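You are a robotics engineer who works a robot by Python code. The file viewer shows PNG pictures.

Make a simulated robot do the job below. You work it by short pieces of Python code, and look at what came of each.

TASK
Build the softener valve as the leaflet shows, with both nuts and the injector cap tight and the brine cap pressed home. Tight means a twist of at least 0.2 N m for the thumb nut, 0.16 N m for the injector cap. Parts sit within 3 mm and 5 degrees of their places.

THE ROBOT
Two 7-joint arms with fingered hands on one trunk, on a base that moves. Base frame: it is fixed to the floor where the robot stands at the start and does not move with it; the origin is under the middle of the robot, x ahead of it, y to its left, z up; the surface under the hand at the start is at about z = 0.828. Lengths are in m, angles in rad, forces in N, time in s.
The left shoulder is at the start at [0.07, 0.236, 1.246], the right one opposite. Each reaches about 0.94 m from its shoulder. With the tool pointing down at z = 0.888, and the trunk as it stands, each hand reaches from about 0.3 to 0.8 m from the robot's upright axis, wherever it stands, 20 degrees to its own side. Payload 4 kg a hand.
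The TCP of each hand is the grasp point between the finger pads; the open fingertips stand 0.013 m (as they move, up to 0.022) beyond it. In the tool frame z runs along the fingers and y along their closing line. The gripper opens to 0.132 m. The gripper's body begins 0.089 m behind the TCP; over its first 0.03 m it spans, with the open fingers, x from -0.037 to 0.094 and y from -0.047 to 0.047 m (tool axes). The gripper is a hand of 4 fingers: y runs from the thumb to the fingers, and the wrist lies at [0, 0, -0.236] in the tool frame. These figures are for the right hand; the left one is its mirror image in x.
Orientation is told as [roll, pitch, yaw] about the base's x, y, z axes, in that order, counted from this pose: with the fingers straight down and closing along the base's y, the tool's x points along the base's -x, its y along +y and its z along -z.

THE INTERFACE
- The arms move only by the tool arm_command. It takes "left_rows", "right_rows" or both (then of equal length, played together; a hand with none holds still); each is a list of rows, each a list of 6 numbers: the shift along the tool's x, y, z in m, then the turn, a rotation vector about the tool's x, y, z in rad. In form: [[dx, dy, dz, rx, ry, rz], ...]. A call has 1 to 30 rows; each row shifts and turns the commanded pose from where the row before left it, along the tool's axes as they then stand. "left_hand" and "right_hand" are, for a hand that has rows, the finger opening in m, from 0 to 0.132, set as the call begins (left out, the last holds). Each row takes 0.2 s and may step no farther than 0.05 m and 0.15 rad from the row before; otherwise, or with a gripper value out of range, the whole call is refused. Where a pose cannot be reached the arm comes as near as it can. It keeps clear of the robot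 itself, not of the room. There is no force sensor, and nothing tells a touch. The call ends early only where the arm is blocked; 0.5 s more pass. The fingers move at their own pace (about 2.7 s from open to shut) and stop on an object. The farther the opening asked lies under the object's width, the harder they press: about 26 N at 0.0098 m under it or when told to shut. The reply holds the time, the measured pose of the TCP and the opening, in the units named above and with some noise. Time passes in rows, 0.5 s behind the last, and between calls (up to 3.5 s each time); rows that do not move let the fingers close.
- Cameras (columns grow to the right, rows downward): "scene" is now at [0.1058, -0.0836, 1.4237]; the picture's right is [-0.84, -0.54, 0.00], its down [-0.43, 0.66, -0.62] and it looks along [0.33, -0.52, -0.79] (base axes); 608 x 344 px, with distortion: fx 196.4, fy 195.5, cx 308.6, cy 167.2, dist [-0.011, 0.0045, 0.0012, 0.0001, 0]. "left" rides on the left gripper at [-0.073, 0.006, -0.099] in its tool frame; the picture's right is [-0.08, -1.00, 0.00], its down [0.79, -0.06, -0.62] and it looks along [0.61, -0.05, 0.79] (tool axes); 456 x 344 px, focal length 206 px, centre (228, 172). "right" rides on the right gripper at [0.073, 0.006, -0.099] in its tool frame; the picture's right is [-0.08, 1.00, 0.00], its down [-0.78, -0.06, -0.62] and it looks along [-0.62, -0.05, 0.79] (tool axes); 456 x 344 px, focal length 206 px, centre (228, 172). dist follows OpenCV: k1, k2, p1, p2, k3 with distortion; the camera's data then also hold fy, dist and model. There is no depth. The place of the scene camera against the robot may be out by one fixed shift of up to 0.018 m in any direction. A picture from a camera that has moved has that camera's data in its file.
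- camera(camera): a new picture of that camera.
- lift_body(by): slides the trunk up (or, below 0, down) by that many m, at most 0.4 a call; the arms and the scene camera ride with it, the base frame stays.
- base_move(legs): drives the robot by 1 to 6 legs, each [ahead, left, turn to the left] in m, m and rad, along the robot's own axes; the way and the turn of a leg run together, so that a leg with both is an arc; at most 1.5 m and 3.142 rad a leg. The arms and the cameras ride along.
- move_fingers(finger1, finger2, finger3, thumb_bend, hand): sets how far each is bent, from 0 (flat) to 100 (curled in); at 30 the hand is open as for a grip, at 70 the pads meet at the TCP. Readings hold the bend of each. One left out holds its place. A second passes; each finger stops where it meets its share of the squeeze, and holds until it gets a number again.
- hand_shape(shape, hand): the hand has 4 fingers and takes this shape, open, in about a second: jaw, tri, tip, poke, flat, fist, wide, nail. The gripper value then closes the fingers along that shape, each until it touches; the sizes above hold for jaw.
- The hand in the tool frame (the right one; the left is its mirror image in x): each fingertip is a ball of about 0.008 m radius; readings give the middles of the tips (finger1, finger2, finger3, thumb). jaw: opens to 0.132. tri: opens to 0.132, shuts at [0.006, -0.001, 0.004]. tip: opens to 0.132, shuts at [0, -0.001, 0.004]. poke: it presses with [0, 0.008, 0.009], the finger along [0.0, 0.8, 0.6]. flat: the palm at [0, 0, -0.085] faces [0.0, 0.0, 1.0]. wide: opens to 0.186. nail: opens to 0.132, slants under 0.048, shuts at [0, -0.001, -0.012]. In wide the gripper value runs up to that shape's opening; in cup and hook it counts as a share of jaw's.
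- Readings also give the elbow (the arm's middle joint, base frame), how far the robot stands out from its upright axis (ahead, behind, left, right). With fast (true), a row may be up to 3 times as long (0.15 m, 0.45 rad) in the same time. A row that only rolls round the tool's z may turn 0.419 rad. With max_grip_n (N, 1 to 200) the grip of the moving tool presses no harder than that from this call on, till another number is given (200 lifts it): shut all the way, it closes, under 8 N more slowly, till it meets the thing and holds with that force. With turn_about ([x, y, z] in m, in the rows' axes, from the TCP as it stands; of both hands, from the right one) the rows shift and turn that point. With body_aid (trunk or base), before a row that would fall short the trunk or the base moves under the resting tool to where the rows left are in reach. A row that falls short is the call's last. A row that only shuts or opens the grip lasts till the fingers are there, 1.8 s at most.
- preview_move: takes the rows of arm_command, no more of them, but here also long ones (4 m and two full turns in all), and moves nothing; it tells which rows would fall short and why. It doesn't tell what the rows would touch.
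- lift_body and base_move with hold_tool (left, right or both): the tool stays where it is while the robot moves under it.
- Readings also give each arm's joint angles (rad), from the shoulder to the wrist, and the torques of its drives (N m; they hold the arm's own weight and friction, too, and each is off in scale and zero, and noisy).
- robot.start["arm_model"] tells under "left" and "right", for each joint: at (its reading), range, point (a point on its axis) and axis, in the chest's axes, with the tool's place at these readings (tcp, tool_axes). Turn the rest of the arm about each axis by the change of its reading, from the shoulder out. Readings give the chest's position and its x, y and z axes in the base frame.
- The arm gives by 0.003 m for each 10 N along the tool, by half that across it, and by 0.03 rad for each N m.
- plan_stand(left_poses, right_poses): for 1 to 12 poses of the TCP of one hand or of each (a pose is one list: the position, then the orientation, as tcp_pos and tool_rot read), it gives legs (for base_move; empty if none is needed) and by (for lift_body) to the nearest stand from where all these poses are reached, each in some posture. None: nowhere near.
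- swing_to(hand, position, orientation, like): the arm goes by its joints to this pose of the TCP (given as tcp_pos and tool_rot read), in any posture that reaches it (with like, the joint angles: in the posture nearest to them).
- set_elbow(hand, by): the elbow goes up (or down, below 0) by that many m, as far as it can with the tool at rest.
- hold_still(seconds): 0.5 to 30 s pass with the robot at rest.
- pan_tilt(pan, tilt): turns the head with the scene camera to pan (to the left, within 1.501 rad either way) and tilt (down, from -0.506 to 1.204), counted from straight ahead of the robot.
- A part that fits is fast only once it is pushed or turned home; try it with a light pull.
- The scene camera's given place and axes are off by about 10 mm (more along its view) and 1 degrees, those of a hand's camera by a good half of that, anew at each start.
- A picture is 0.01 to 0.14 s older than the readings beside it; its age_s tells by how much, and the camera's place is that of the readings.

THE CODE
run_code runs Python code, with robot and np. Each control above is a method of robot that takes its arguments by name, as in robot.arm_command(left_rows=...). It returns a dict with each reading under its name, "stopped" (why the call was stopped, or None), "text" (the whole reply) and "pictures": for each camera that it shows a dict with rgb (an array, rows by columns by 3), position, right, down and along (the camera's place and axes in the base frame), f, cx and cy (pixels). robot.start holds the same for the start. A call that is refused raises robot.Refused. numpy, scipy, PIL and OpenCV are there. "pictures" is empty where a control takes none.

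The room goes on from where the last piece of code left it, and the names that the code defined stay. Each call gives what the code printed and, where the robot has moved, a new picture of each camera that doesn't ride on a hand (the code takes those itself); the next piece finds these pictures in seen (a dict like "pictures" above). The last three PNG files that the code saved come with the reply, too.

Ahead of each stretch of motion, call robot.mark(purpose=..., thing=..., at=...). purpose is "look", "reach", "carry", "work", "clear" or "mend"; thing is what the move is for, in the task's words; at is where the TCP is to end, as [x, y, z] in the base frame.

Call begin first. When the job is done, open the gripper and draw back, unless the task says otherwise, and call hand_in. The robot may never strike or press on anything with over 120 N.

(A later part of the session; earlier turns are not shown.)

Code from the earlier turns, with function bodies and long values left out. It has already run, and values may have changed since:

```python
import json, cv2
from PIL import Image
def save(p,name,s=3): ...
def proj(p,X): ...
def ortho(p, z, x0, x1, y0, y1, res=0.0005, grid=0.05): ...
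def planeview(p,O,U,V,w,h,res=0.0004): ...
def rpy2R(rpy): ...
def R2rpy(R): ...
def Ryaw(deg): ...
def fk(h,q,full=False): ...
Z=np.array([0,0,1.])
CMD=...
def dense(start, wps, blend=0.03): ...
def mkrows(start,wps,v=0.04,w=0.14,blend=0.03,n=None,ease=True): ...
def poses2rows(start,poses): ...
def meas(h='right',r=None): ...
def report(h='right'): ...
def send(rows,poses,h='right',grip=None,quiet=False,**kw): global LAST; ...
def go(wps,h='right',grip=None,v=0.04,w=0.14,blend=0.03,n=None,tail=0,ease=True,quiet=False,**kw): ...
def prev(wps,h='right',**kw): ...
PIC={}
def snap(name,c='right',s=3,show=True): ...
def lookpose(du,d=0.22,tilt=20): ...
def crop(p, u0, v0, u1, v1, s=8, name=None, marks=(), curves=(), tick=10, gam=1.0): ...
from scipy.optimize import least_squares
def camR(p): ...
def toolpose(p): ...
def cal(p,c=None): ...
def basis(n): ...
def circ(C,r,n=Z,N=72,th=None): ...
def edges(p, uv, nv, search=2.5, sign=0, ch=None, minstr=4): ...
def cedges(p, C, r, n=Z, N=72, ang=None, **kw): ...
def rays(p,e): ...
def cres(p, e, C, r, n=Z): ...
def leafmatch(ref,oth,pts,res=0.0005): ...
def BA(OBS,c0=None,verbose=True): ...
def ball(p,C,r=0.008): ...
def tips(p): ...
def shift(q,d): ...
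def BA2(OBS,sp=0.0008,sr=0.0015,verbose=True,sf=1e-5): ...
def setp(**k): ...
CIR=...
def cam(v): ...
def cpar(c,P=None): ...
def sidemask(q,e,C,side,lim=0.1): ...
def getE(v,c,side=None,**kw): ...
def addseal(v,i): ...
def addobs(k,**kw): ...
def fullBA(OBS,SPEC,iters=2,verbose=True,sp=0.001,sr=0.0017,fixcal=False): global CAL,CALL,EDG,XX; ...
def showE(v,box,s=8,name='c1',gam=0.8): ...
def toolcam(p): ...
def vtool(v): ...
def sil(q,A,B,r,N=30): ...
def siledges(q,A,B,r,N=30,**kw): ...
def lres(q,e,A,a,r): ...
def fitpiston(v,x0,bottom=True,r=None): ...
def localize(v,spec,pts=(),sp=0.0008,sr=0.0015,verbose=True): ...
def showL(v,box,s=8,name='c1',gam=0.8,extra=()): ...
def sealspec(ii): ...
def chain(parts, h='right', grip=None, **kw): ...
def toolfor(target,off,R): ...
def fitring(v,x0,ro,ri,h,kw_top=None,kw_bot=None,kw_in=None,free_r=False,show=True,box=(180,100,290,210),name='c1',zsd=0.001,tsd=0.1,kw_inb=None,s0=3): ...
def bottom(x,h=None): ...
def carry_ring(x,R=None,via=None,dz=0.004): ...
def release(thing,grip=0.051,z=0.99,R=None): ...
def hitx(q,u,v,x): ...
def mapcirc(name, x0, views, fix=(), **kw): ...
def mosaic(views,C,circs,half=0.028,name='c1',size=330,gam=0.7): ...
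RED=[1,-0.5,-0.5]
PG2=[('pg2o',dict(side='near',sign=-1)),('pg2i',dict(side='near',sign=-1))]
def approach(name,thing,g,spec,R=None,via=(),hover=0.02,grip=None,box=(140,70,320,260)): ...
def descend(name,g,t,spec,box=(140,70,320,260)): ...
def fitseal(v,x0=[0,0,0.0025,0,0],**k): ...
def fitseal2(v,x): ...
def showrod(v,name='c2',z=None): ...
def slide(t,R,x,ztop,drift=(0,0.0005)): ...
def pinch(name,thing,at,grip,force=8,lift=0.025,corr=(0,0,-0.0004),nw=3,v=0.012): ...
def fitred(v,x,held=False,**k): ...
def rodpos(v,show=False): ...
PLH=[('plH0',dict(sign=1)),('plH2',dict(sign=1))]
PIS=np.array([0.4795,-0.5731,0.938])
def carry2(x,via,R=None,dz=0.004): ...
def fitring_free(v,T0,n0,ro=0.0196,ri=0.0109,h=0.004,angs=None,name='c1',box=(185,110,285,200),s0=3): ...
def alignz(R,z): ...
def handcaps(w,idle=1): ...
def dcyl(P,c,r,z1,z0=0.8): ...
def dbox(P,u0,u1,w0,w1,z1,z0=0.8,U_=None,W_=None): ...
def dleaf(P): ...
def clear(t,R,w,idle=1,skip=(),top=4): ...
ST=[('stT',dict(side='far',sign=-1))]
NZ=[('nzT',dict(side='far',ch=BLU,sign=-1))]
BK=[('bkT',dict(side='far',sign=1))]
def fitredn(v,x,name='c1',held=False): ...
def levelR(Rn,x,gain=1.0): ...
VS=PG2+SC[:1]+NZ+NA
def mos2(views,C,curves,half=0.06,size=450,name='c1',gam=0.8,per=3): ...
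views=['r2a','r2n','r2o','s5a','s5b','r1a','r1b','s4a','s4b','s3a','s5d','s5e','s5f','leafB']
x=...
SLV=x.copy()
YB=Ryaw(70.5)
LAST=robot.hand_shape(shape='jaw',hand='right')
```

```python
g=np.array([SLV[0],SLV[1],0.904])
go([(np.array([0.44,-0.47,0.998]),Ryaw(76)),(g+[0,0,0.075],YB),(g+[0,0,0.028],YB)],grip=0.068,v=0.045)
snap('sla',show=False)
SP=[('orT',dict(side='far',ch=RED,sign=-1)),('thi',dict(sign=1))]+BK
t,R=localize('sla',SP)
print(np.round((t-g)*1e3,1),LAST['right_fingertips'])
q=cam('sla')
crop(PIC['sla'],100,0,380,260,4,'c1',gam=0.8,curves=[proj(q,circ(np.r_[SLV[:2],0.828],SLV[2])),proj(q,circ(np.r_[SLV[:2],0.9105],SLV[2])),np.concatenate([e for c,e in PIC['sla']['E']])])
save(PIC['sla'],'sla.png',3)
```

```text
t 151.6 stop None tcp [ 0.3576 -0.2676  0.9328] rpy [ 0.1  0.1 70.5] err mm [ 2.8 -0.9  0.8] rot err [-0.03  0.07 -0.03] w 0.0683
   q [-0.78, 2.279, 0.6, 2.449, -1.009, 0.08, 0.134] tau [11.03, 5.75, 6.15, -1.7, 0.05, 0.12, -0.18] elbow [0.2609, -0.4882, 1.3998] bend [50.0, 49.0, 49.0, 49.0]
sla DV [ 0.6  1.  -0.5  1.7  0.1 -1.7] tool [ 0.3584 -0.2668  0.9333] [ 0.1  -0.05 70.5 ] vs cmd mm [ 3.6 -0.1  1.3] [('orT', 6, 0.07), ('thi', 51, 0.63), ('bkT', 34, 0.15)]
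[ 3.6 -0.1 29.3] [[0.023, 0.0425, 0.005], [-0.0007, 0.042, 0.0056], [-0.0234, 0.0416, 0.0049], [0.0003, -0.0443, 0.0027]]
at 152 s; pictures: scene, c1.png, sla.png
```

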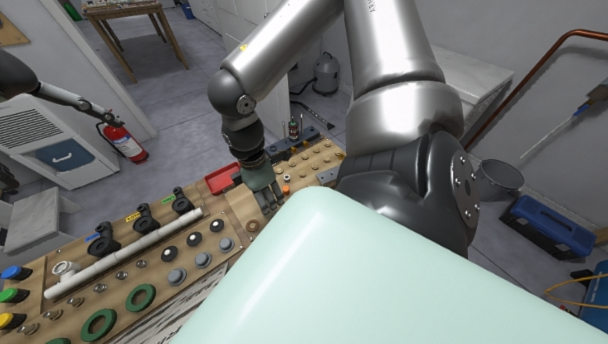

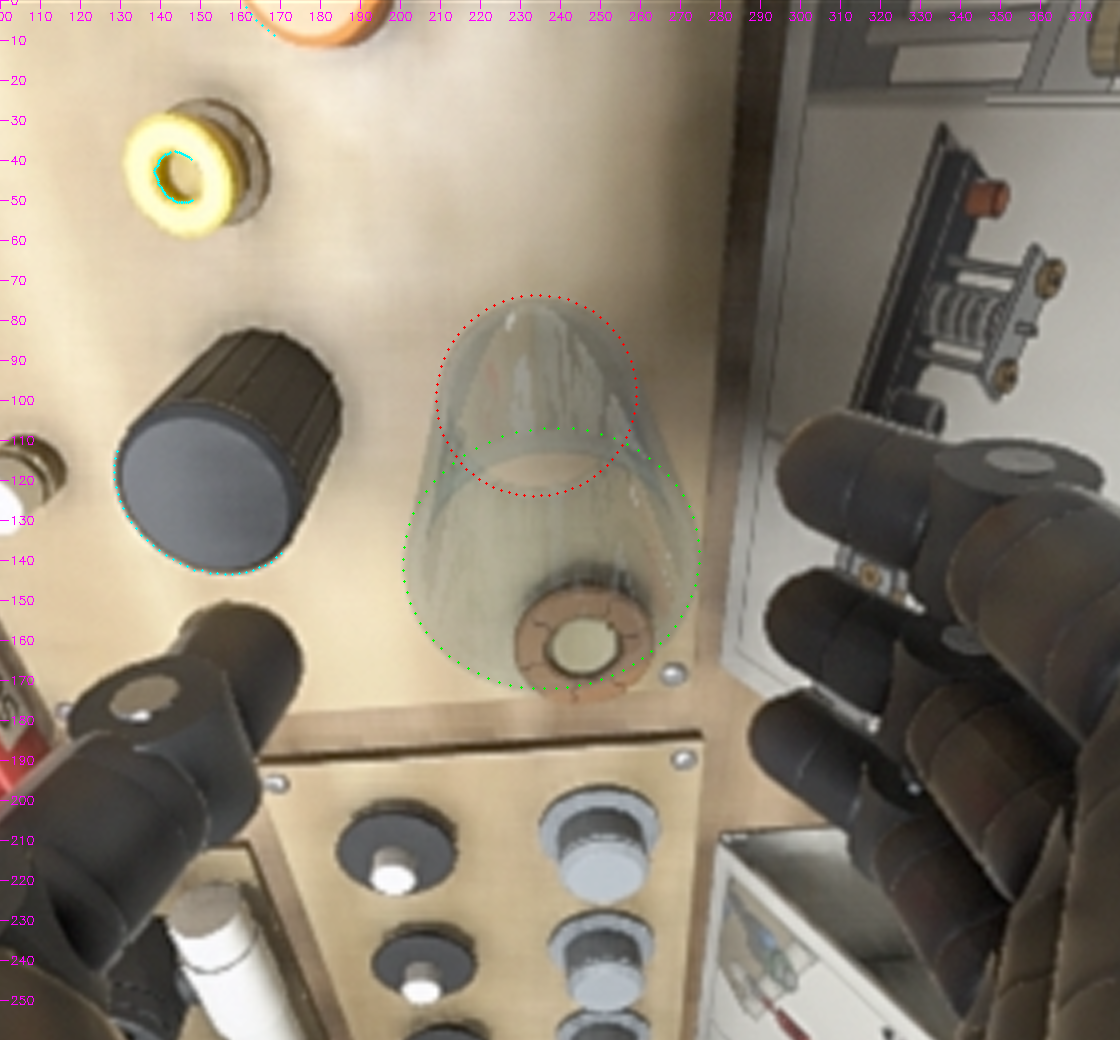

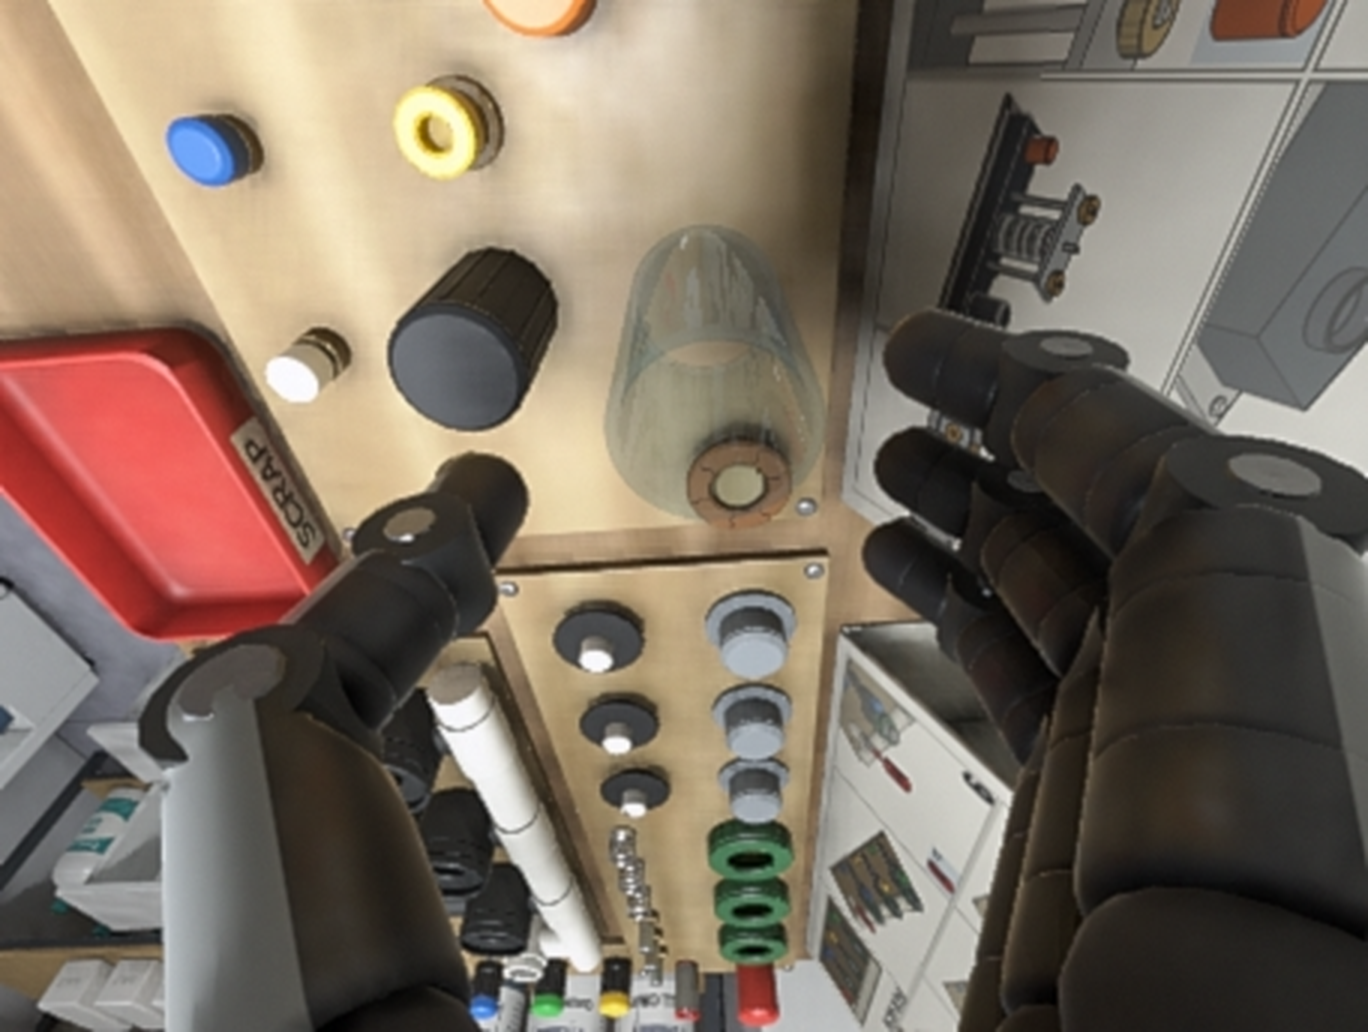

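```python
CIR['slT']=(float(SLV[0]),float(SLV[1]),0.9105,0.0244);CIR['slB']=(float(SLV[0]),float(SLV[1]),0.828,0.0244)
SP=[('thi',dict(sign=1,ang=(150,300)))]+BK+NZ+ST+[('slT',dict(side='far',ch=[1,0,0],sign=1)),('slB',dict(side='near',ch=[1,0,0],sign=1))]
t,R=localize('sla',SP)
g=np.array([SLV[0],SLV[1],0.903])+YB[:,1]*0.0008
c=CMD['right'][0]+(g-t)
go([(np.r_[c[:2],c[2]+0.018],YB),(c,YB)],v=0.012,blend=0.005)
snap('slb',show=False);t,R=localize('slb',SP);print(np.round(R.T@(g-t)*1e3,1),LAST['right_fingertips'])
showL('slb',(100,20,380,260),4)
```

```text
sla DV [ 0.1  0.7 -1.4  2.9 -4.8  0.8] tool [ 0.3583 -0.2669  0.9326] [-0.14 -0.21 70.65] vs cmd mm [ 3.5 -0.2  0.6] [('thi', 27, 0.39), ('bkT', 34, 0.2), ('nzT', 34, 0.28), ('stT', 33, 0.41), ('slT', 25, 0.2), ('slB', 30, 0.45)]
t 152.9 stop None tcp [ 0.3528 -0.2678  0.9037] rpy [ 0.1  0.1 70.5] err mm [ 2.2 -1.6  1.3] rot err [-0.03  0.07 -0.03] w 0.0683
   q [-0.873, 2.297, 0.572, 2.438, -0.962, -0.019, 0.129] tau [12.25, 4.11, 5.9, -1.17, -0.03, 0.03, -0.18] elbow [0.2689, -0.4832, 1.3815] bend [50.0, 49.0, 49.0, 49.0]
slb DV [ 0.3  1.1 -1.3  0.8 -3.1  2.4] tool [ 0.353  -0.2659  0.9015] [-0.17 -0.2  70.67] vs cmd mm [ 2.4  0.2 -0.8] [('thi', 27, 0.34), ('bkT', 25, 0.59), ('nzT', 33, 0.2), ('stT', 30, 0.25), ('slT', 27, 0.22), ('slB', 25, 0.45)]
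[ 0.1 -1.2 -1.5] [[0.023, 0.0425, 0.005], [-0.0007, 0.042, 0.0056], [-0.0234, 0.0416, 0.0049], [0.0003, -0.0443, 0.0027]]
at 153 s; pictures: scene, c1.png
```

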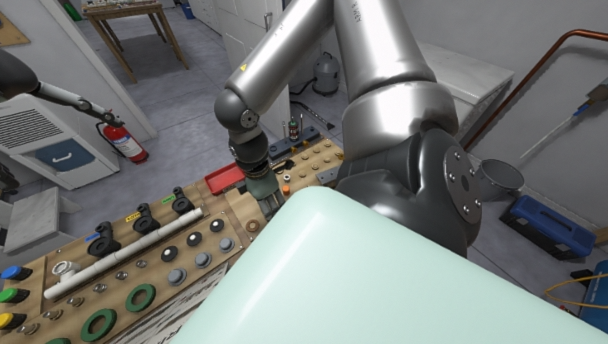

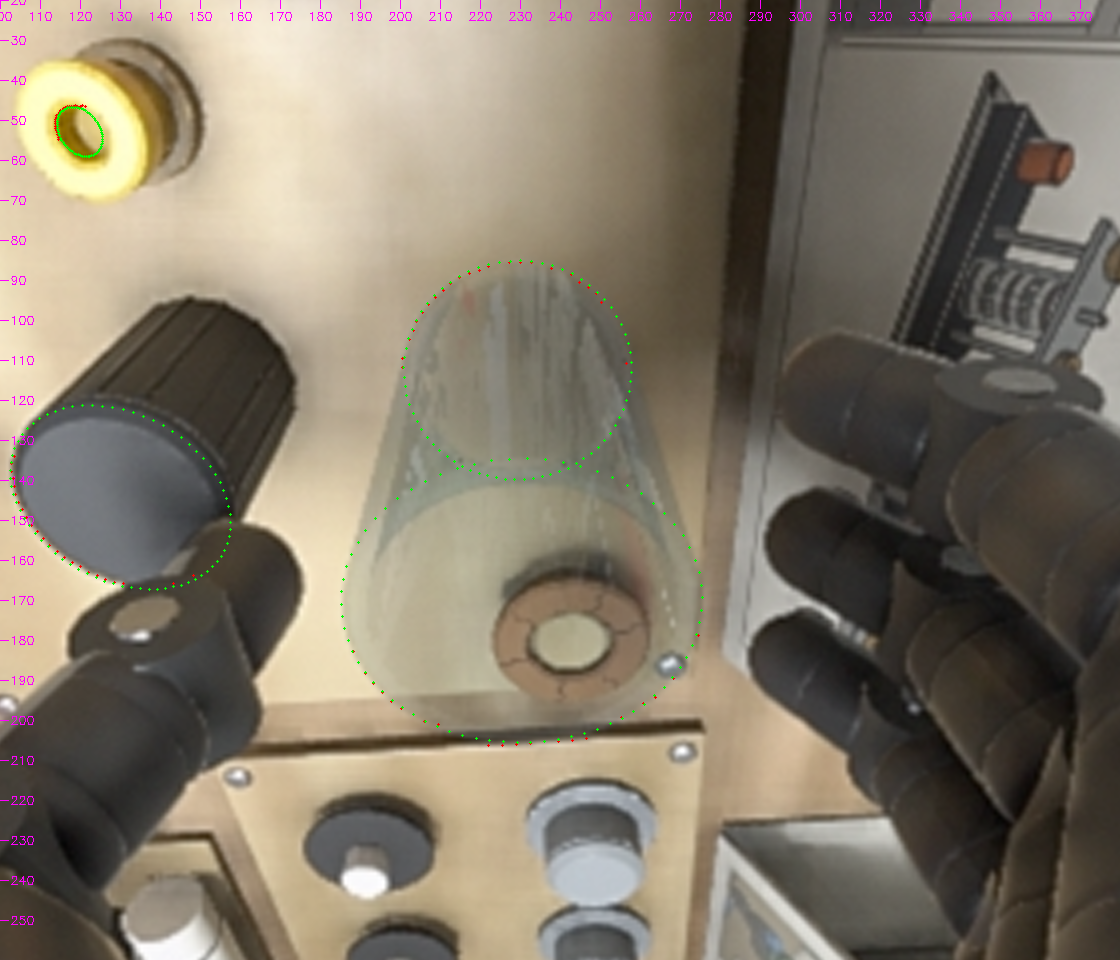

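```python
pinch('sl','clear sleeve',[0.479,-0.5733,0.932],0.02,force=12,lift=0.04,corr=-YB[:,1]*0.0008,nw=5,v=0.015)
def fitsleeve(v,x0,show=True,s0=3):
    # x: top centre (3) in tool frame, axis tilt (2)
    q=toolcam(PIC[v]);x=np.array(x0,float);xi=x.copy();L=0.0825;r=0.0244
    def un(x):
        a=np.array([x[3],x[4],1.]);a/=np.linalg.norm(a);return x[:3],a
    for it in range(4):
        T,a=un(x);s=[s0,2,1.3,1.3][it]
        E=[cedges(q,T,r,a,search=s,ang=(35,145),ch=[1,0,0],sign=0,minstr=3),cedges(q,T+a*L,r,a,search=s,ang=(195,345),ch=[1,0,0],sign=0,minstr=3),siledges(q,T+a*0.022,T+a*L,r,N=40,search=s,ch=[1,0,0],sign=0,minstr=3)]
        def f(x):
            T,a=un(x);return np.concatenate([cres(q,E[0],T,r,a),cres(q,E[1],T+a*L,r,a),lres(q,E[2],T,a,r),(x-xi)/np.array([0.002,0.002,0.001,0.03,0.03])*0.3])
        rr=least_squares(f,x,loss='cauchy',f_scale=0.3,x_scale=0.001);x=rr.x
    T,a=un(x);print(v,'top',np.round(T*1e3,1),'bottom',np.round((T+a*L)*1e3,1),'tilt',np.round(np.degrees(a[:2]),2),[len(e) for e in E],round(float(np.median(np.abs(rr.fun))),2))
    if show: crop(PIC[v],160,50,310,230,6,'c1',gam=0.8,curves=[np.concatenate(E),np.concatenate([proj(q,circ(T,r,a)),proj(q,circ(T+a*L,r,a))])])
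    return x
xl=fitsleeve('slc',[0.0001,-0.001,-0.009,0,0])
save(PIC['slc'],'slc.png',3)
```

```text
t 156.1 stop None tcp [ 0.3535 -0.2676  0.9435] rpy [ 0.1  0.1 70.5] err mm [ 2.2 -1.2  1.1] rot err [-0.03  0.07 -0.03] w 0.0379
   q [-0.74, 2.276, 0.595, 2.471, -1.014, 0.103, 0.15] tau [10.86, 5.7, 6.33, -1.66, -0.02, 0.16, -0.09] elbow [0.2471, -0.4897, 1.4037] bend [62.0, 56.0, 61.0, 58.0]
[[0.0228, 0.0209, 0.0031], [-0.0005, 0.0305, 0.0063], [-0.0235, 0.0236, 0.0042], [0.0, -0.0293, 0.003]]
slc top [-0.7  1.7 -8.9] bottom [-0.2  0.2 73.6] tilt [ 0.33 -1.04] [23, 22, 51] 0.13
at 156 s; pictures: scene, c1.png, slc.png
```

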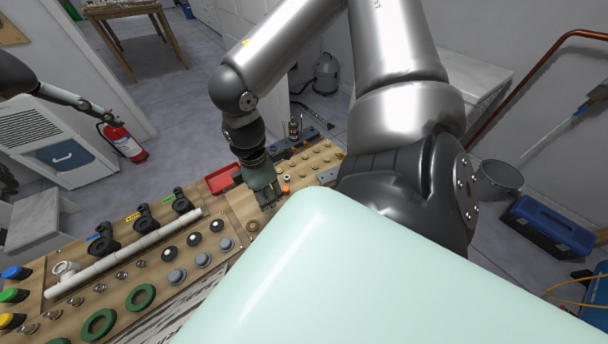

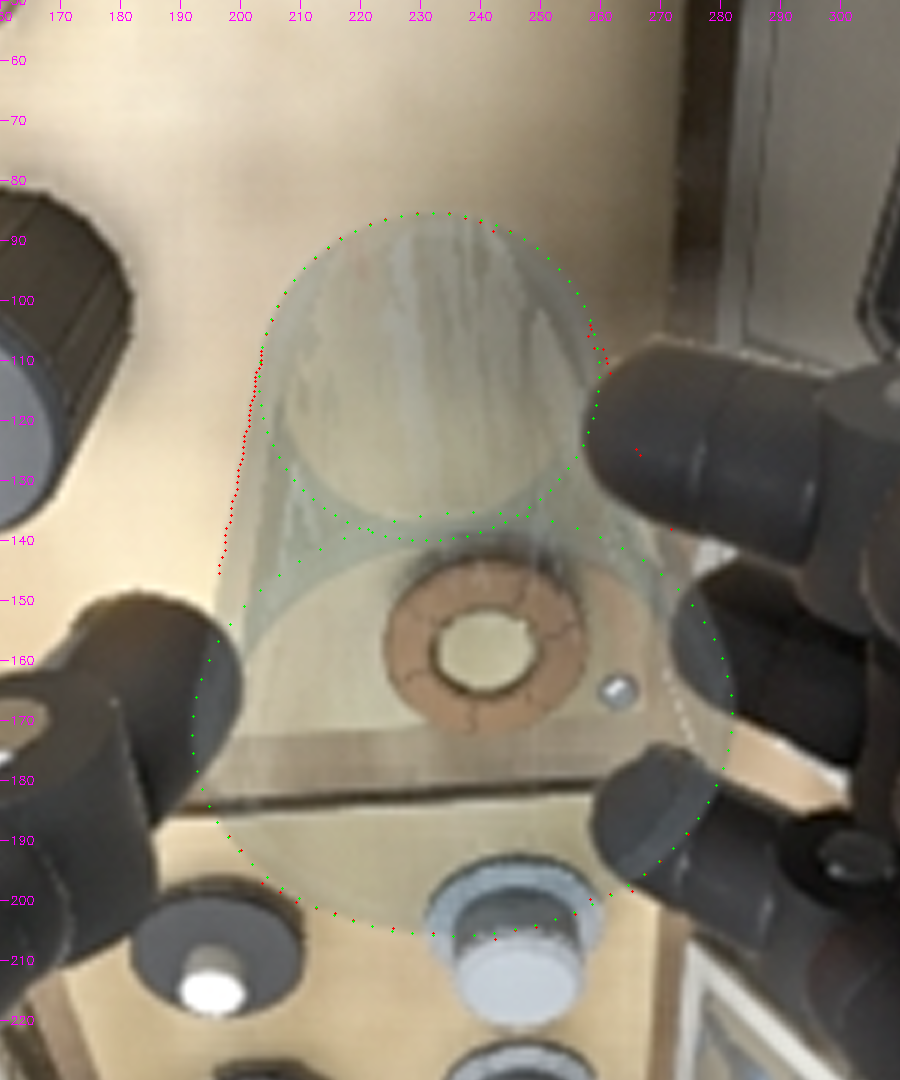

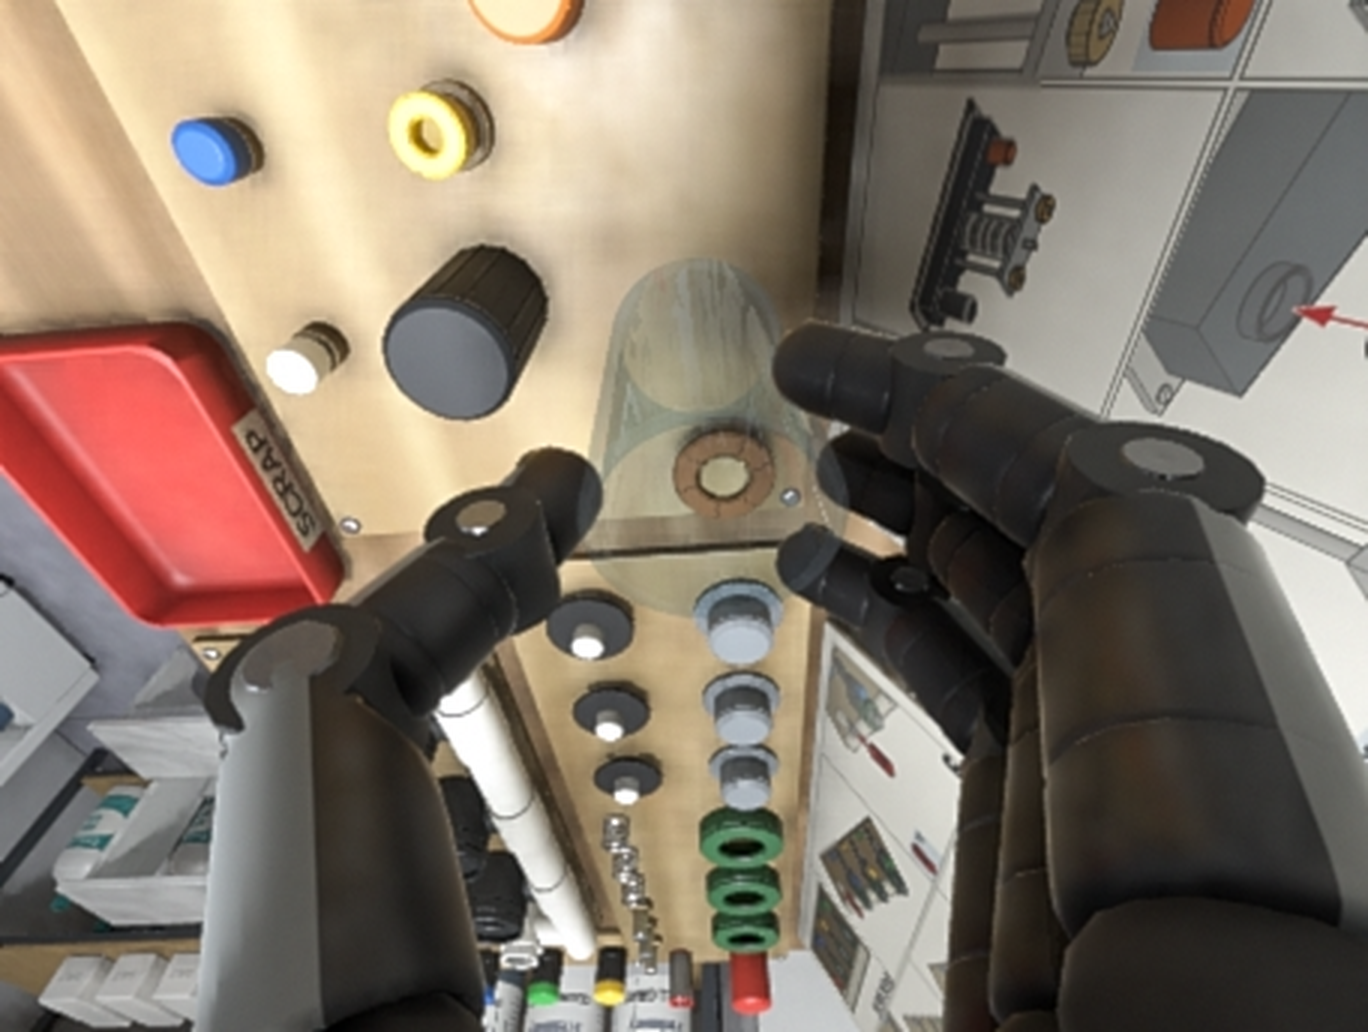

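```python
RS=levelR(YB,xl)
def slbot(x):
    a=np.array([x[3],x[4],1.]);return x[:3]+a/np.linalg.norm(a)*0.0825
tg=toolfor(np.r_[PIS[:2],0.946],slbot(xl),RS)-np.array([0.001,0.0,0.0])
print(tg,np.degrees(R2rpy(RS)))
go([(np.array([0.365,-0.295,1.0]),YB),(np.array([0.445,-0.50,1.058]),RS),(np.r_[tg[:2],1.056],RS),(tg,RS)],blend=0.02,v=0.04)
snap('sld',show=False);t,R=localize('sld',VS)
xl2=fitsleeve('sld',xl)
a=np.array([xl2[3],xl2[4],1.]);print('bottom off',np.round((t+R@slbot(xl2)-PIS)*1e3,1),'axis',np.degrees(R@a)[:2])
q=cam('sld');crop(PIC['sld'],180,40,290,190,8,'c2',gam=0.7,curves=[proj(q,circ(np.r_[PIS[:2],0.937],0.0196)),proj(q,circ(np.r_[PIS[:2],0.965],0.003)),proj(q,circ([0.4646,-0.613,0.9645],0.003)),proj(q,circ([0.4929,-0.5333,0.9645],0.003))])
save(PIC['sld'],'sld.png',3)
```

```text
[ 0.4797 -0.5742  1.0195] [ 1.0358 -0.3313 70.497 ]
t 159.6 stop None tcp [ 0.4792 -0.5768  1.02  ] rpy [ 1.  -0.5 70.6] err mm [-0.5 -2.6  0.5] rot err [ 0.15 -0.12  0.09] w 0.0378
   q [-0.504, 2.218, 0.091, 1.508, -1.1, 0.599, -0.953] tau [13.68, 13.16, 6.4, -4.61, -0.15, 0.01, -0.1] elbow [0.1979, -0.512, 1.4151] bend [62.0, 56.0, 61.0, 58.0]
sld DV [ 1.3 -0.8  0.2  0.6 -1.7  2.4] tool [ 0.4797 -0.5756  1.0201] [ 0.88 -0.57 70.79] vs cmd mm [-0.  -1.4  0.5] [('pg2o', 34, 0.1), ('pg2i', 34, 0.14), ('sco', 22, 0.84)]
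sld top [-2.4  1.7 -8. ] bottom [ 1.5 -0.4 74.3] tilt [ 2.73 -1.47] [21, 18, 44] 0.33
bottom off [-0.7 -2.9  7.7] axis [-0.1459 -2.24  ]
at 160 s; pictures: scene, c1.png, c2.png, sld.png
```

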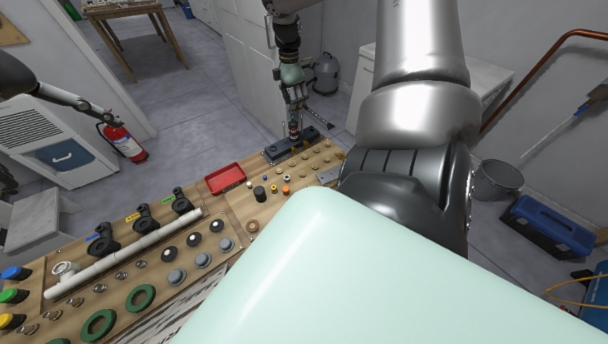

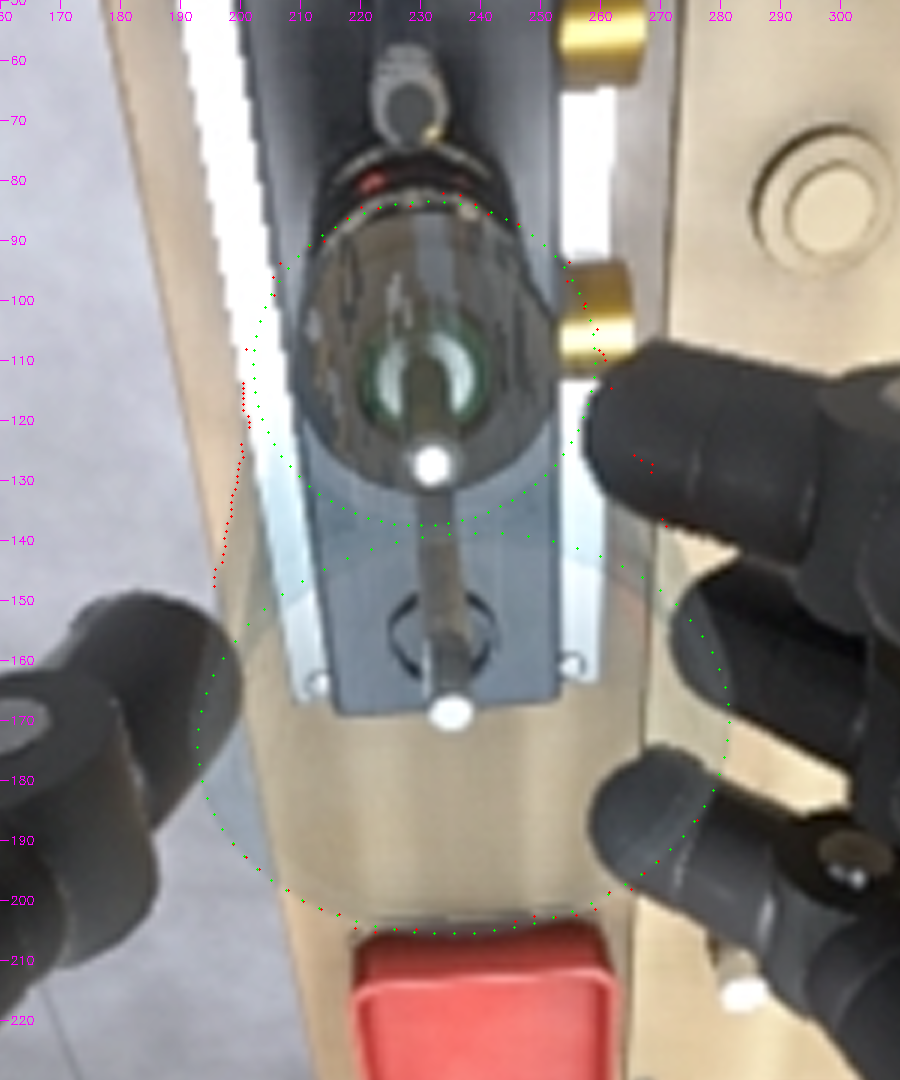

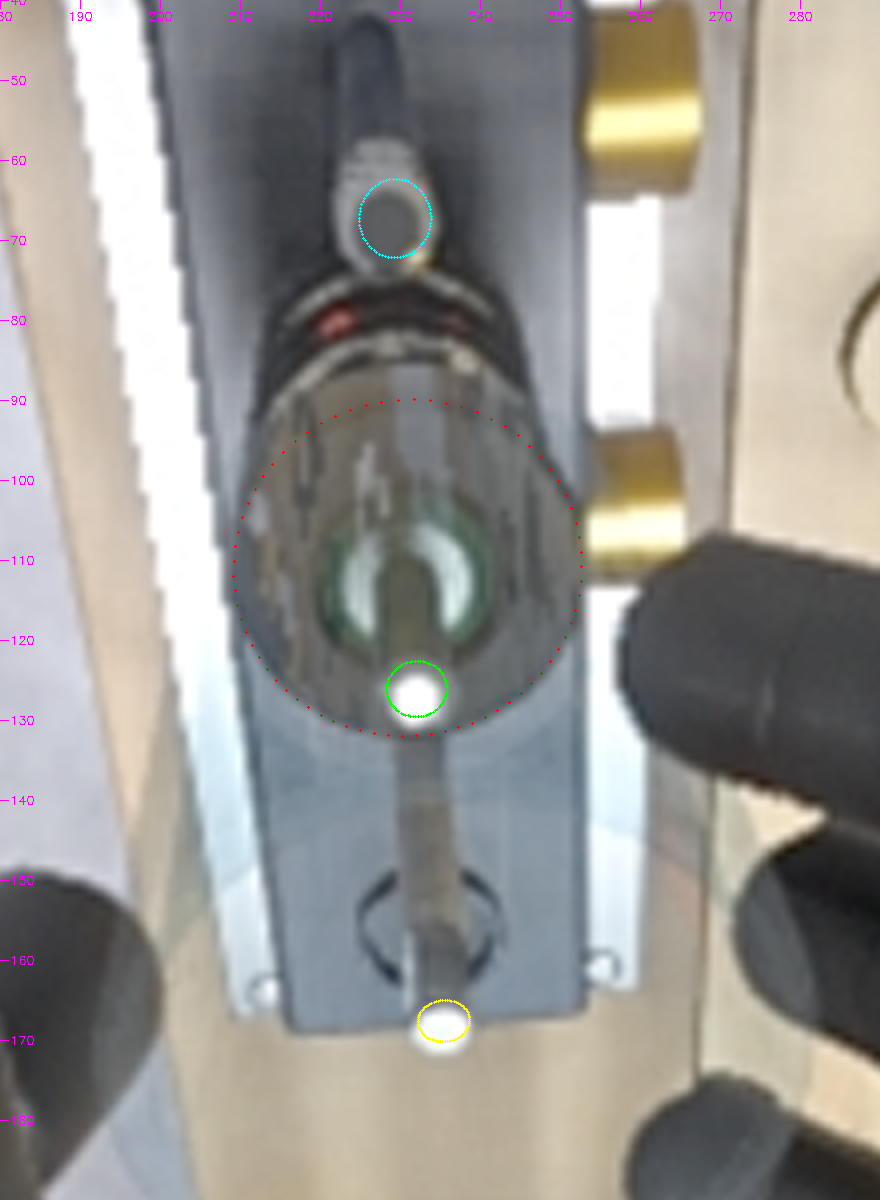

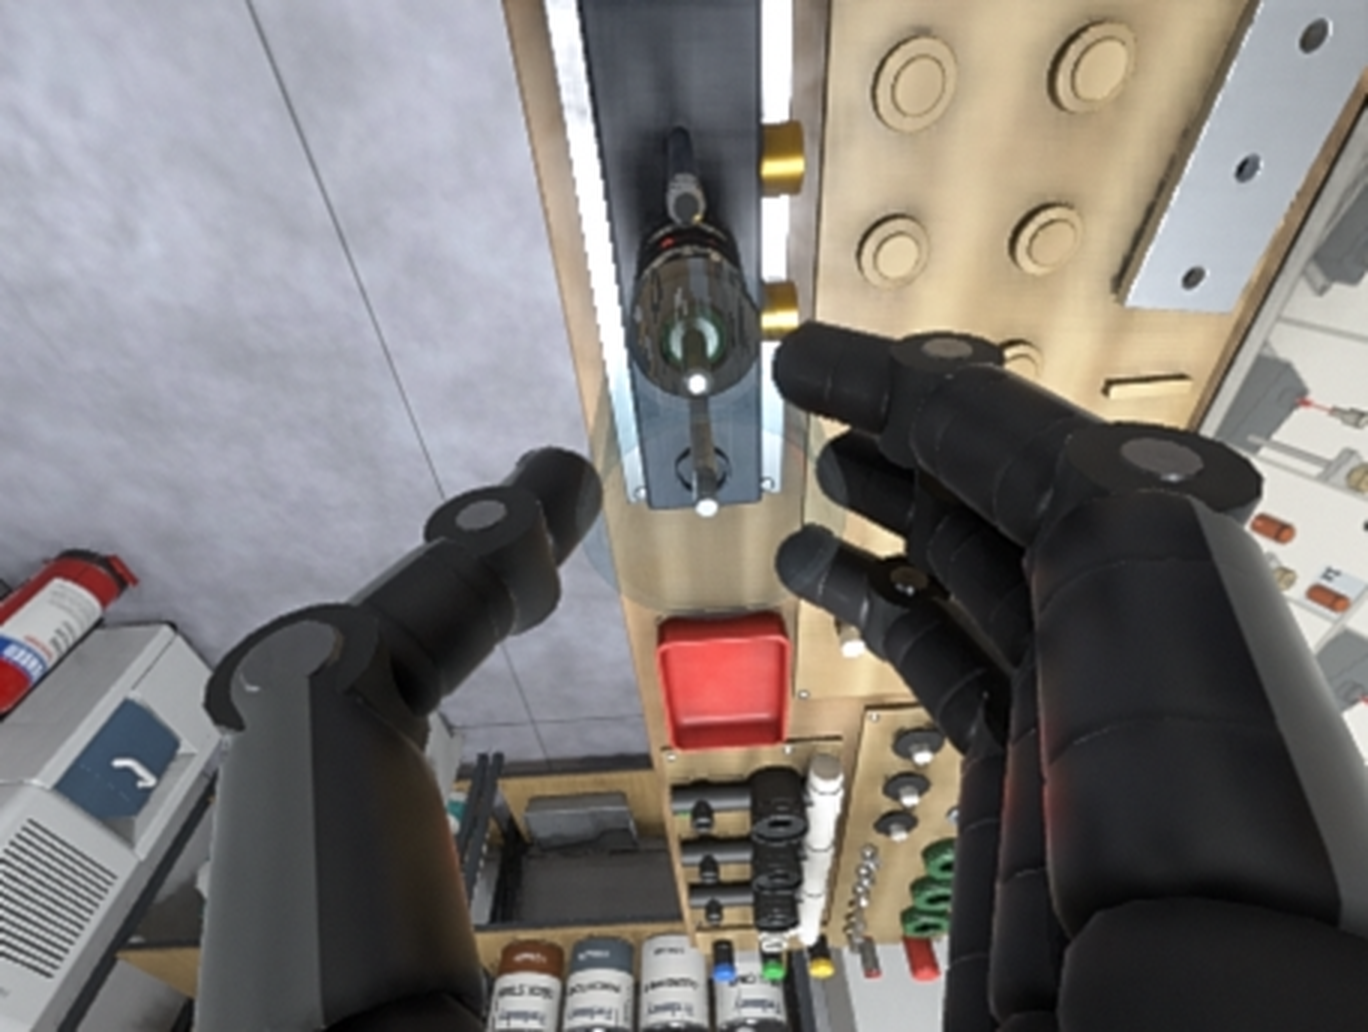

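```python
vv=['s1g','w1g','s2g','r1g','s3g','w2g','s4g','r2g','s5d','s5e','s5f','s5g','s3d','s3e','w2d','r2e']
mapcirc('st1',[0.4646,-0.613,0.9645,0.0027],vv,sign=1)
mapcirc('st2',[0.4929,-0.5333,0.9645,0.003],[(v,dict(ang=(20,160))) for v in vv if v not in('s5g',)],fix=(2,),sign=-1)
mapcirc('top5',[0.4795,-0.5731,0.937,0.0196],[('s5g',dict(ang=[(0,70),(110,200)]))],fix=(2,3),sign=1)
mosaic(['s4g','r2g','s5d','s5e','s5f','s5g','s3e','sld'],[0.4646,-0.613,0.9645],['st1'],half=0.008,name='c1')
mosaic(['s4g','r2g','s5d','s5e','s5f','s5g','s3e','sld'],[0.4929,-0.5333,0.9645],['st2'],half=0.008,name='c2')
```

```text
st1 [ 0.4651 -0.6128  0.9652  0.0029] [('s1g', 54, 0.57), ('w1g', 52, 0.55), ('s2g', 39, 0.43), ('r1g', 29, 0.73), ('s3g', 60, 0.83), ('w2g', 53, 0.32), ('s4g', 36, 0.93), ('r2g', 51, 0.33), ('s5d', 69, 0.43), ('s5e', 58, 0.2), ('s5f', 69, 0.26), ('s5g', 71, 0.17), ('s3d', 39, 0.73), ('s3e', 42, 0.75), ('w2d', 62, 0.67), ('r2e', 72, 0.34)]
st2 [ 0.4933 -0.533   0.9649  0.0028] [('s1g', 31, 0.61), ('w1g', 30, 0.3), ('s2g', 30, 0.16), ('r1g', 30, 0.19), ('s3g', 30, 0.21), ('w2g', 30, 0.3), ('s4g', 30, 0.27), ('r2g', 30, 0.14), ('s5d', 9, 0.43), ('s5e', 28, 0.23), ('s5f', 32, 0.15), ('s3d', 26, 0.37), ('s3e', 17, 1.28), ('w2d', 24, 0.36), ('r2e', 32, 0.16)]
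top5 [ 0.4789 -0.5733  0.937   0.0196] [('s5g', 32, 0.11)]
at 160 s; pictures: c1.png, c2.png
```

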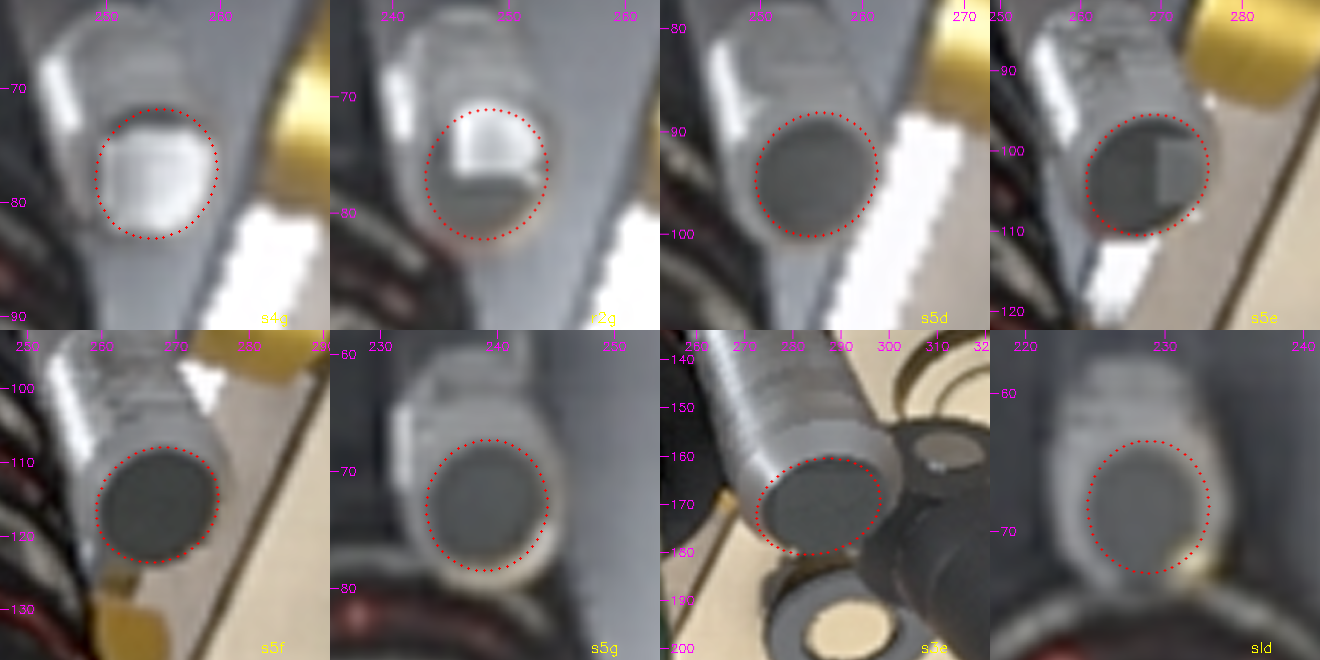

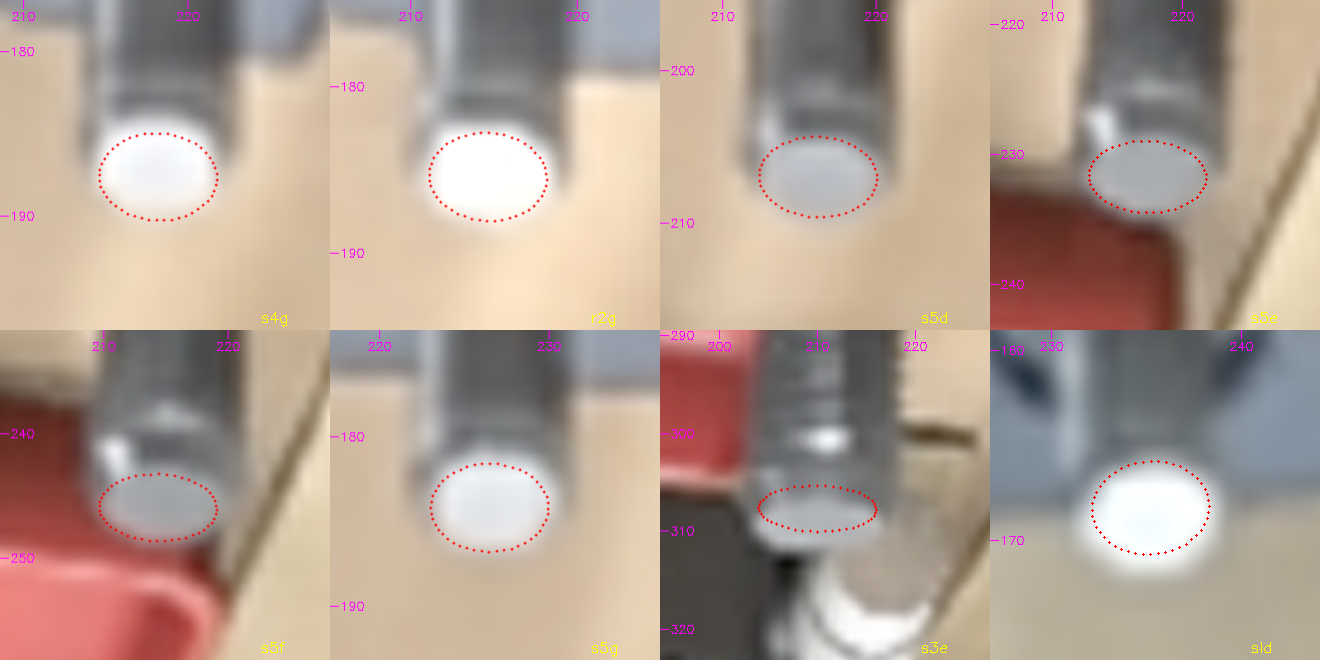

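```python
CIR['st2']=(0.4933,-0.533,0.9651,0.003)
VB=PG2+PLH+[('st1',dict(sign=1)),('st2',dict(sign=-1))]
t,R=localize('sld',VB+[('top5',dict(sign=1,ang=(20,160)))])
a=np.array([xl[3],xl[4],1.]);print('bottom off',np.round((t+R@slbot(xl)-PIS)*1e3,1),'axis',np.degrees(R@a)[:2])
q=toolcam(PIC['sld']);a/=np.linalg.norm(a)
crop(PIC['sld'],180,60,290,220,7,'c2',gam=0.7,curves=[proj(q,circ(slbot(xl),0.0244,a,N=36)),proj(q,circ(slbot(xl),0.0215,a,N=36)),proj(q,circ(xl[:3],0.0244,a,N=36)),proj(q,circ(xl[:3],0.0215,a,N=36))])
q=toolcam(PIC['slc'])
crop(PIC['slc'],180,60,290,220,7,'c1',gam=1.2,curves=[proj(q,circ(slbot(xl),0.0244,a,N=36)),proj(q,circ(slbot(xl),0.0215,a,N=36)),proj(q,circ(xl[:3],0.0244,a,N=36)),proj(q,circ(xl[:3],0.0215,a,N=36))])
```

```text
sld DV [ 0.9 -0.3 -0.3 -2.1 -1.2 -0.6] tool [ 0.4795 -0.5754  1.0194] [ 0.85 -0.42 70.62] vs cmd mm [-0.2 -1.2 -0.2] [('pg2o', 34, 0.2), ('pg2i', 34, 0.1), ('plH0', 72, 0.21), ('plH2', 72, 0.1), ('st1', 68, 0.1), ('st2', 72, 0.15), ('top5', 27, 0.31)]
bottom off [-1.  -1.2  7.8] axis [0.2021 0.0218]
at 160 s; pictures: c2.png, c1.png
```

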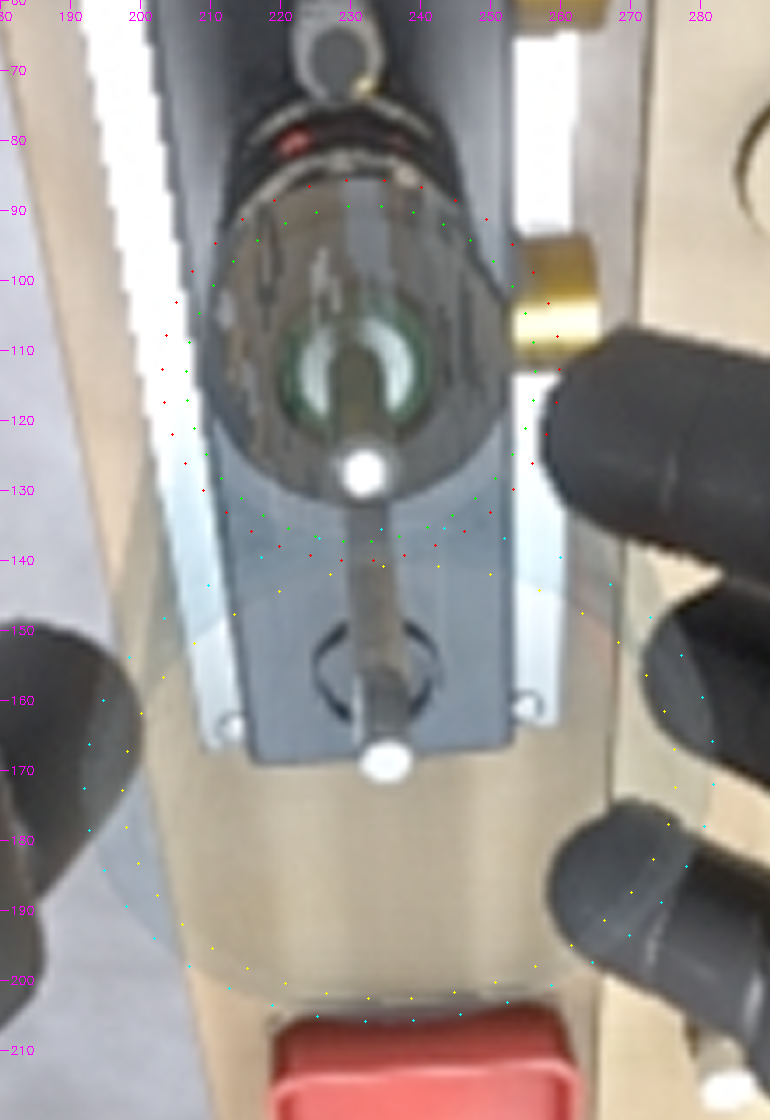

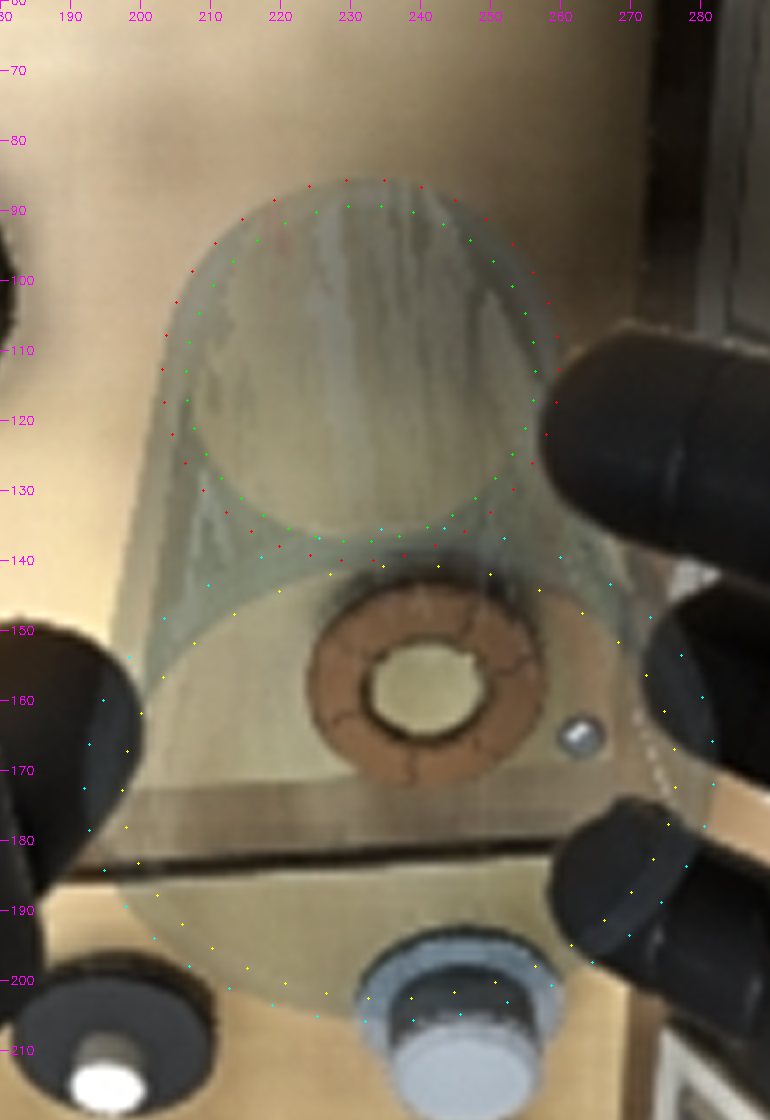

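```python
AX=np.array([0.4792,-0.5731])
c=CMD['right'][0]+[0.0003,0.0007,0]
go([(c+[0,0,-0.003],RS),(c+[0,0,-0.022],RS)],v=0.007,blend=0,ease=False)
snap('sle',show=False);t,R=localize('sle',VB)
def slshow(v,t,R,x,name='c2'):
    a=np.array([x[3],x[4],1.]);print('bottom',t+R@slbot(x),'off',np.round((t+R@slbot(x))[:2]*1e3-AX*1e3,1),'top off',np.round((t+R@x[:3])[:2]*1e3-AX*1e3,1),LAST['right_fingertips'])
    q=toolcam(PIC[v]);a/=np.linalg.norm(a)
    crop(PIC[v],180,60,290,220,7,name,gam=0.7,curves=[proj(q,circ(slbot(x),0.0244,a,N=36)),proj(cam(v),circ(np.r_[AX,0.937],0.0196,N=36)),proj(q,circ(x[:3],0.0244,a,N=36)),proj(q,circ(x[:3],0.0213,a,N=36))])
slshow('sle',t,R,xl)
```

```text
t 160.8 stop None tcp [ 0.4785 -0.5772  0.9989] rpy [ 1.  -0.4 70.6] err mm [-1.5 -3.7  1.4] rot err [ 0.05 -0.08  0.09] w 0.0373
   q [-0.545, 2.199, 0.099, 1.513, -1.065, 0.567, -0.934] tau [12.59, 12.58, 6.91, -3.91, -0.02, 0.02, -0.06] elbow [0.2027, -0.5156, 1.4049] bend [62.0, 56.0, 61.0, 58.0]
sle DV [ 0.8  0.2  0.7 -0.2 -0.8 -0.3] tool [ 0.4793 -0.5752  0.9988] [ 0.85 -0.47 70.64] vs cmd mm [-0.7 -1.7  1.3] [('pg2o', 34, 0.2), ('pg2i', 34, 0.15), ('plH0', 72, 0.2), ('plH2', 72, 0.1), ('st1', 66, 0.1), ('st2', 72, 0.1)]
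bottom [ 0.4784 -0.574   0.9253] off [-0.8 -0.9] top off [-1.1 -1. ] [[0.023, 0.0218, 0.0054], [-0.0005, 0.0305, 0.0063], [-0.0235, 0.0236, 0.0042], [0.0, -0.0293, 0.003]]
at 161 s; pictures: scene, c2.png
```

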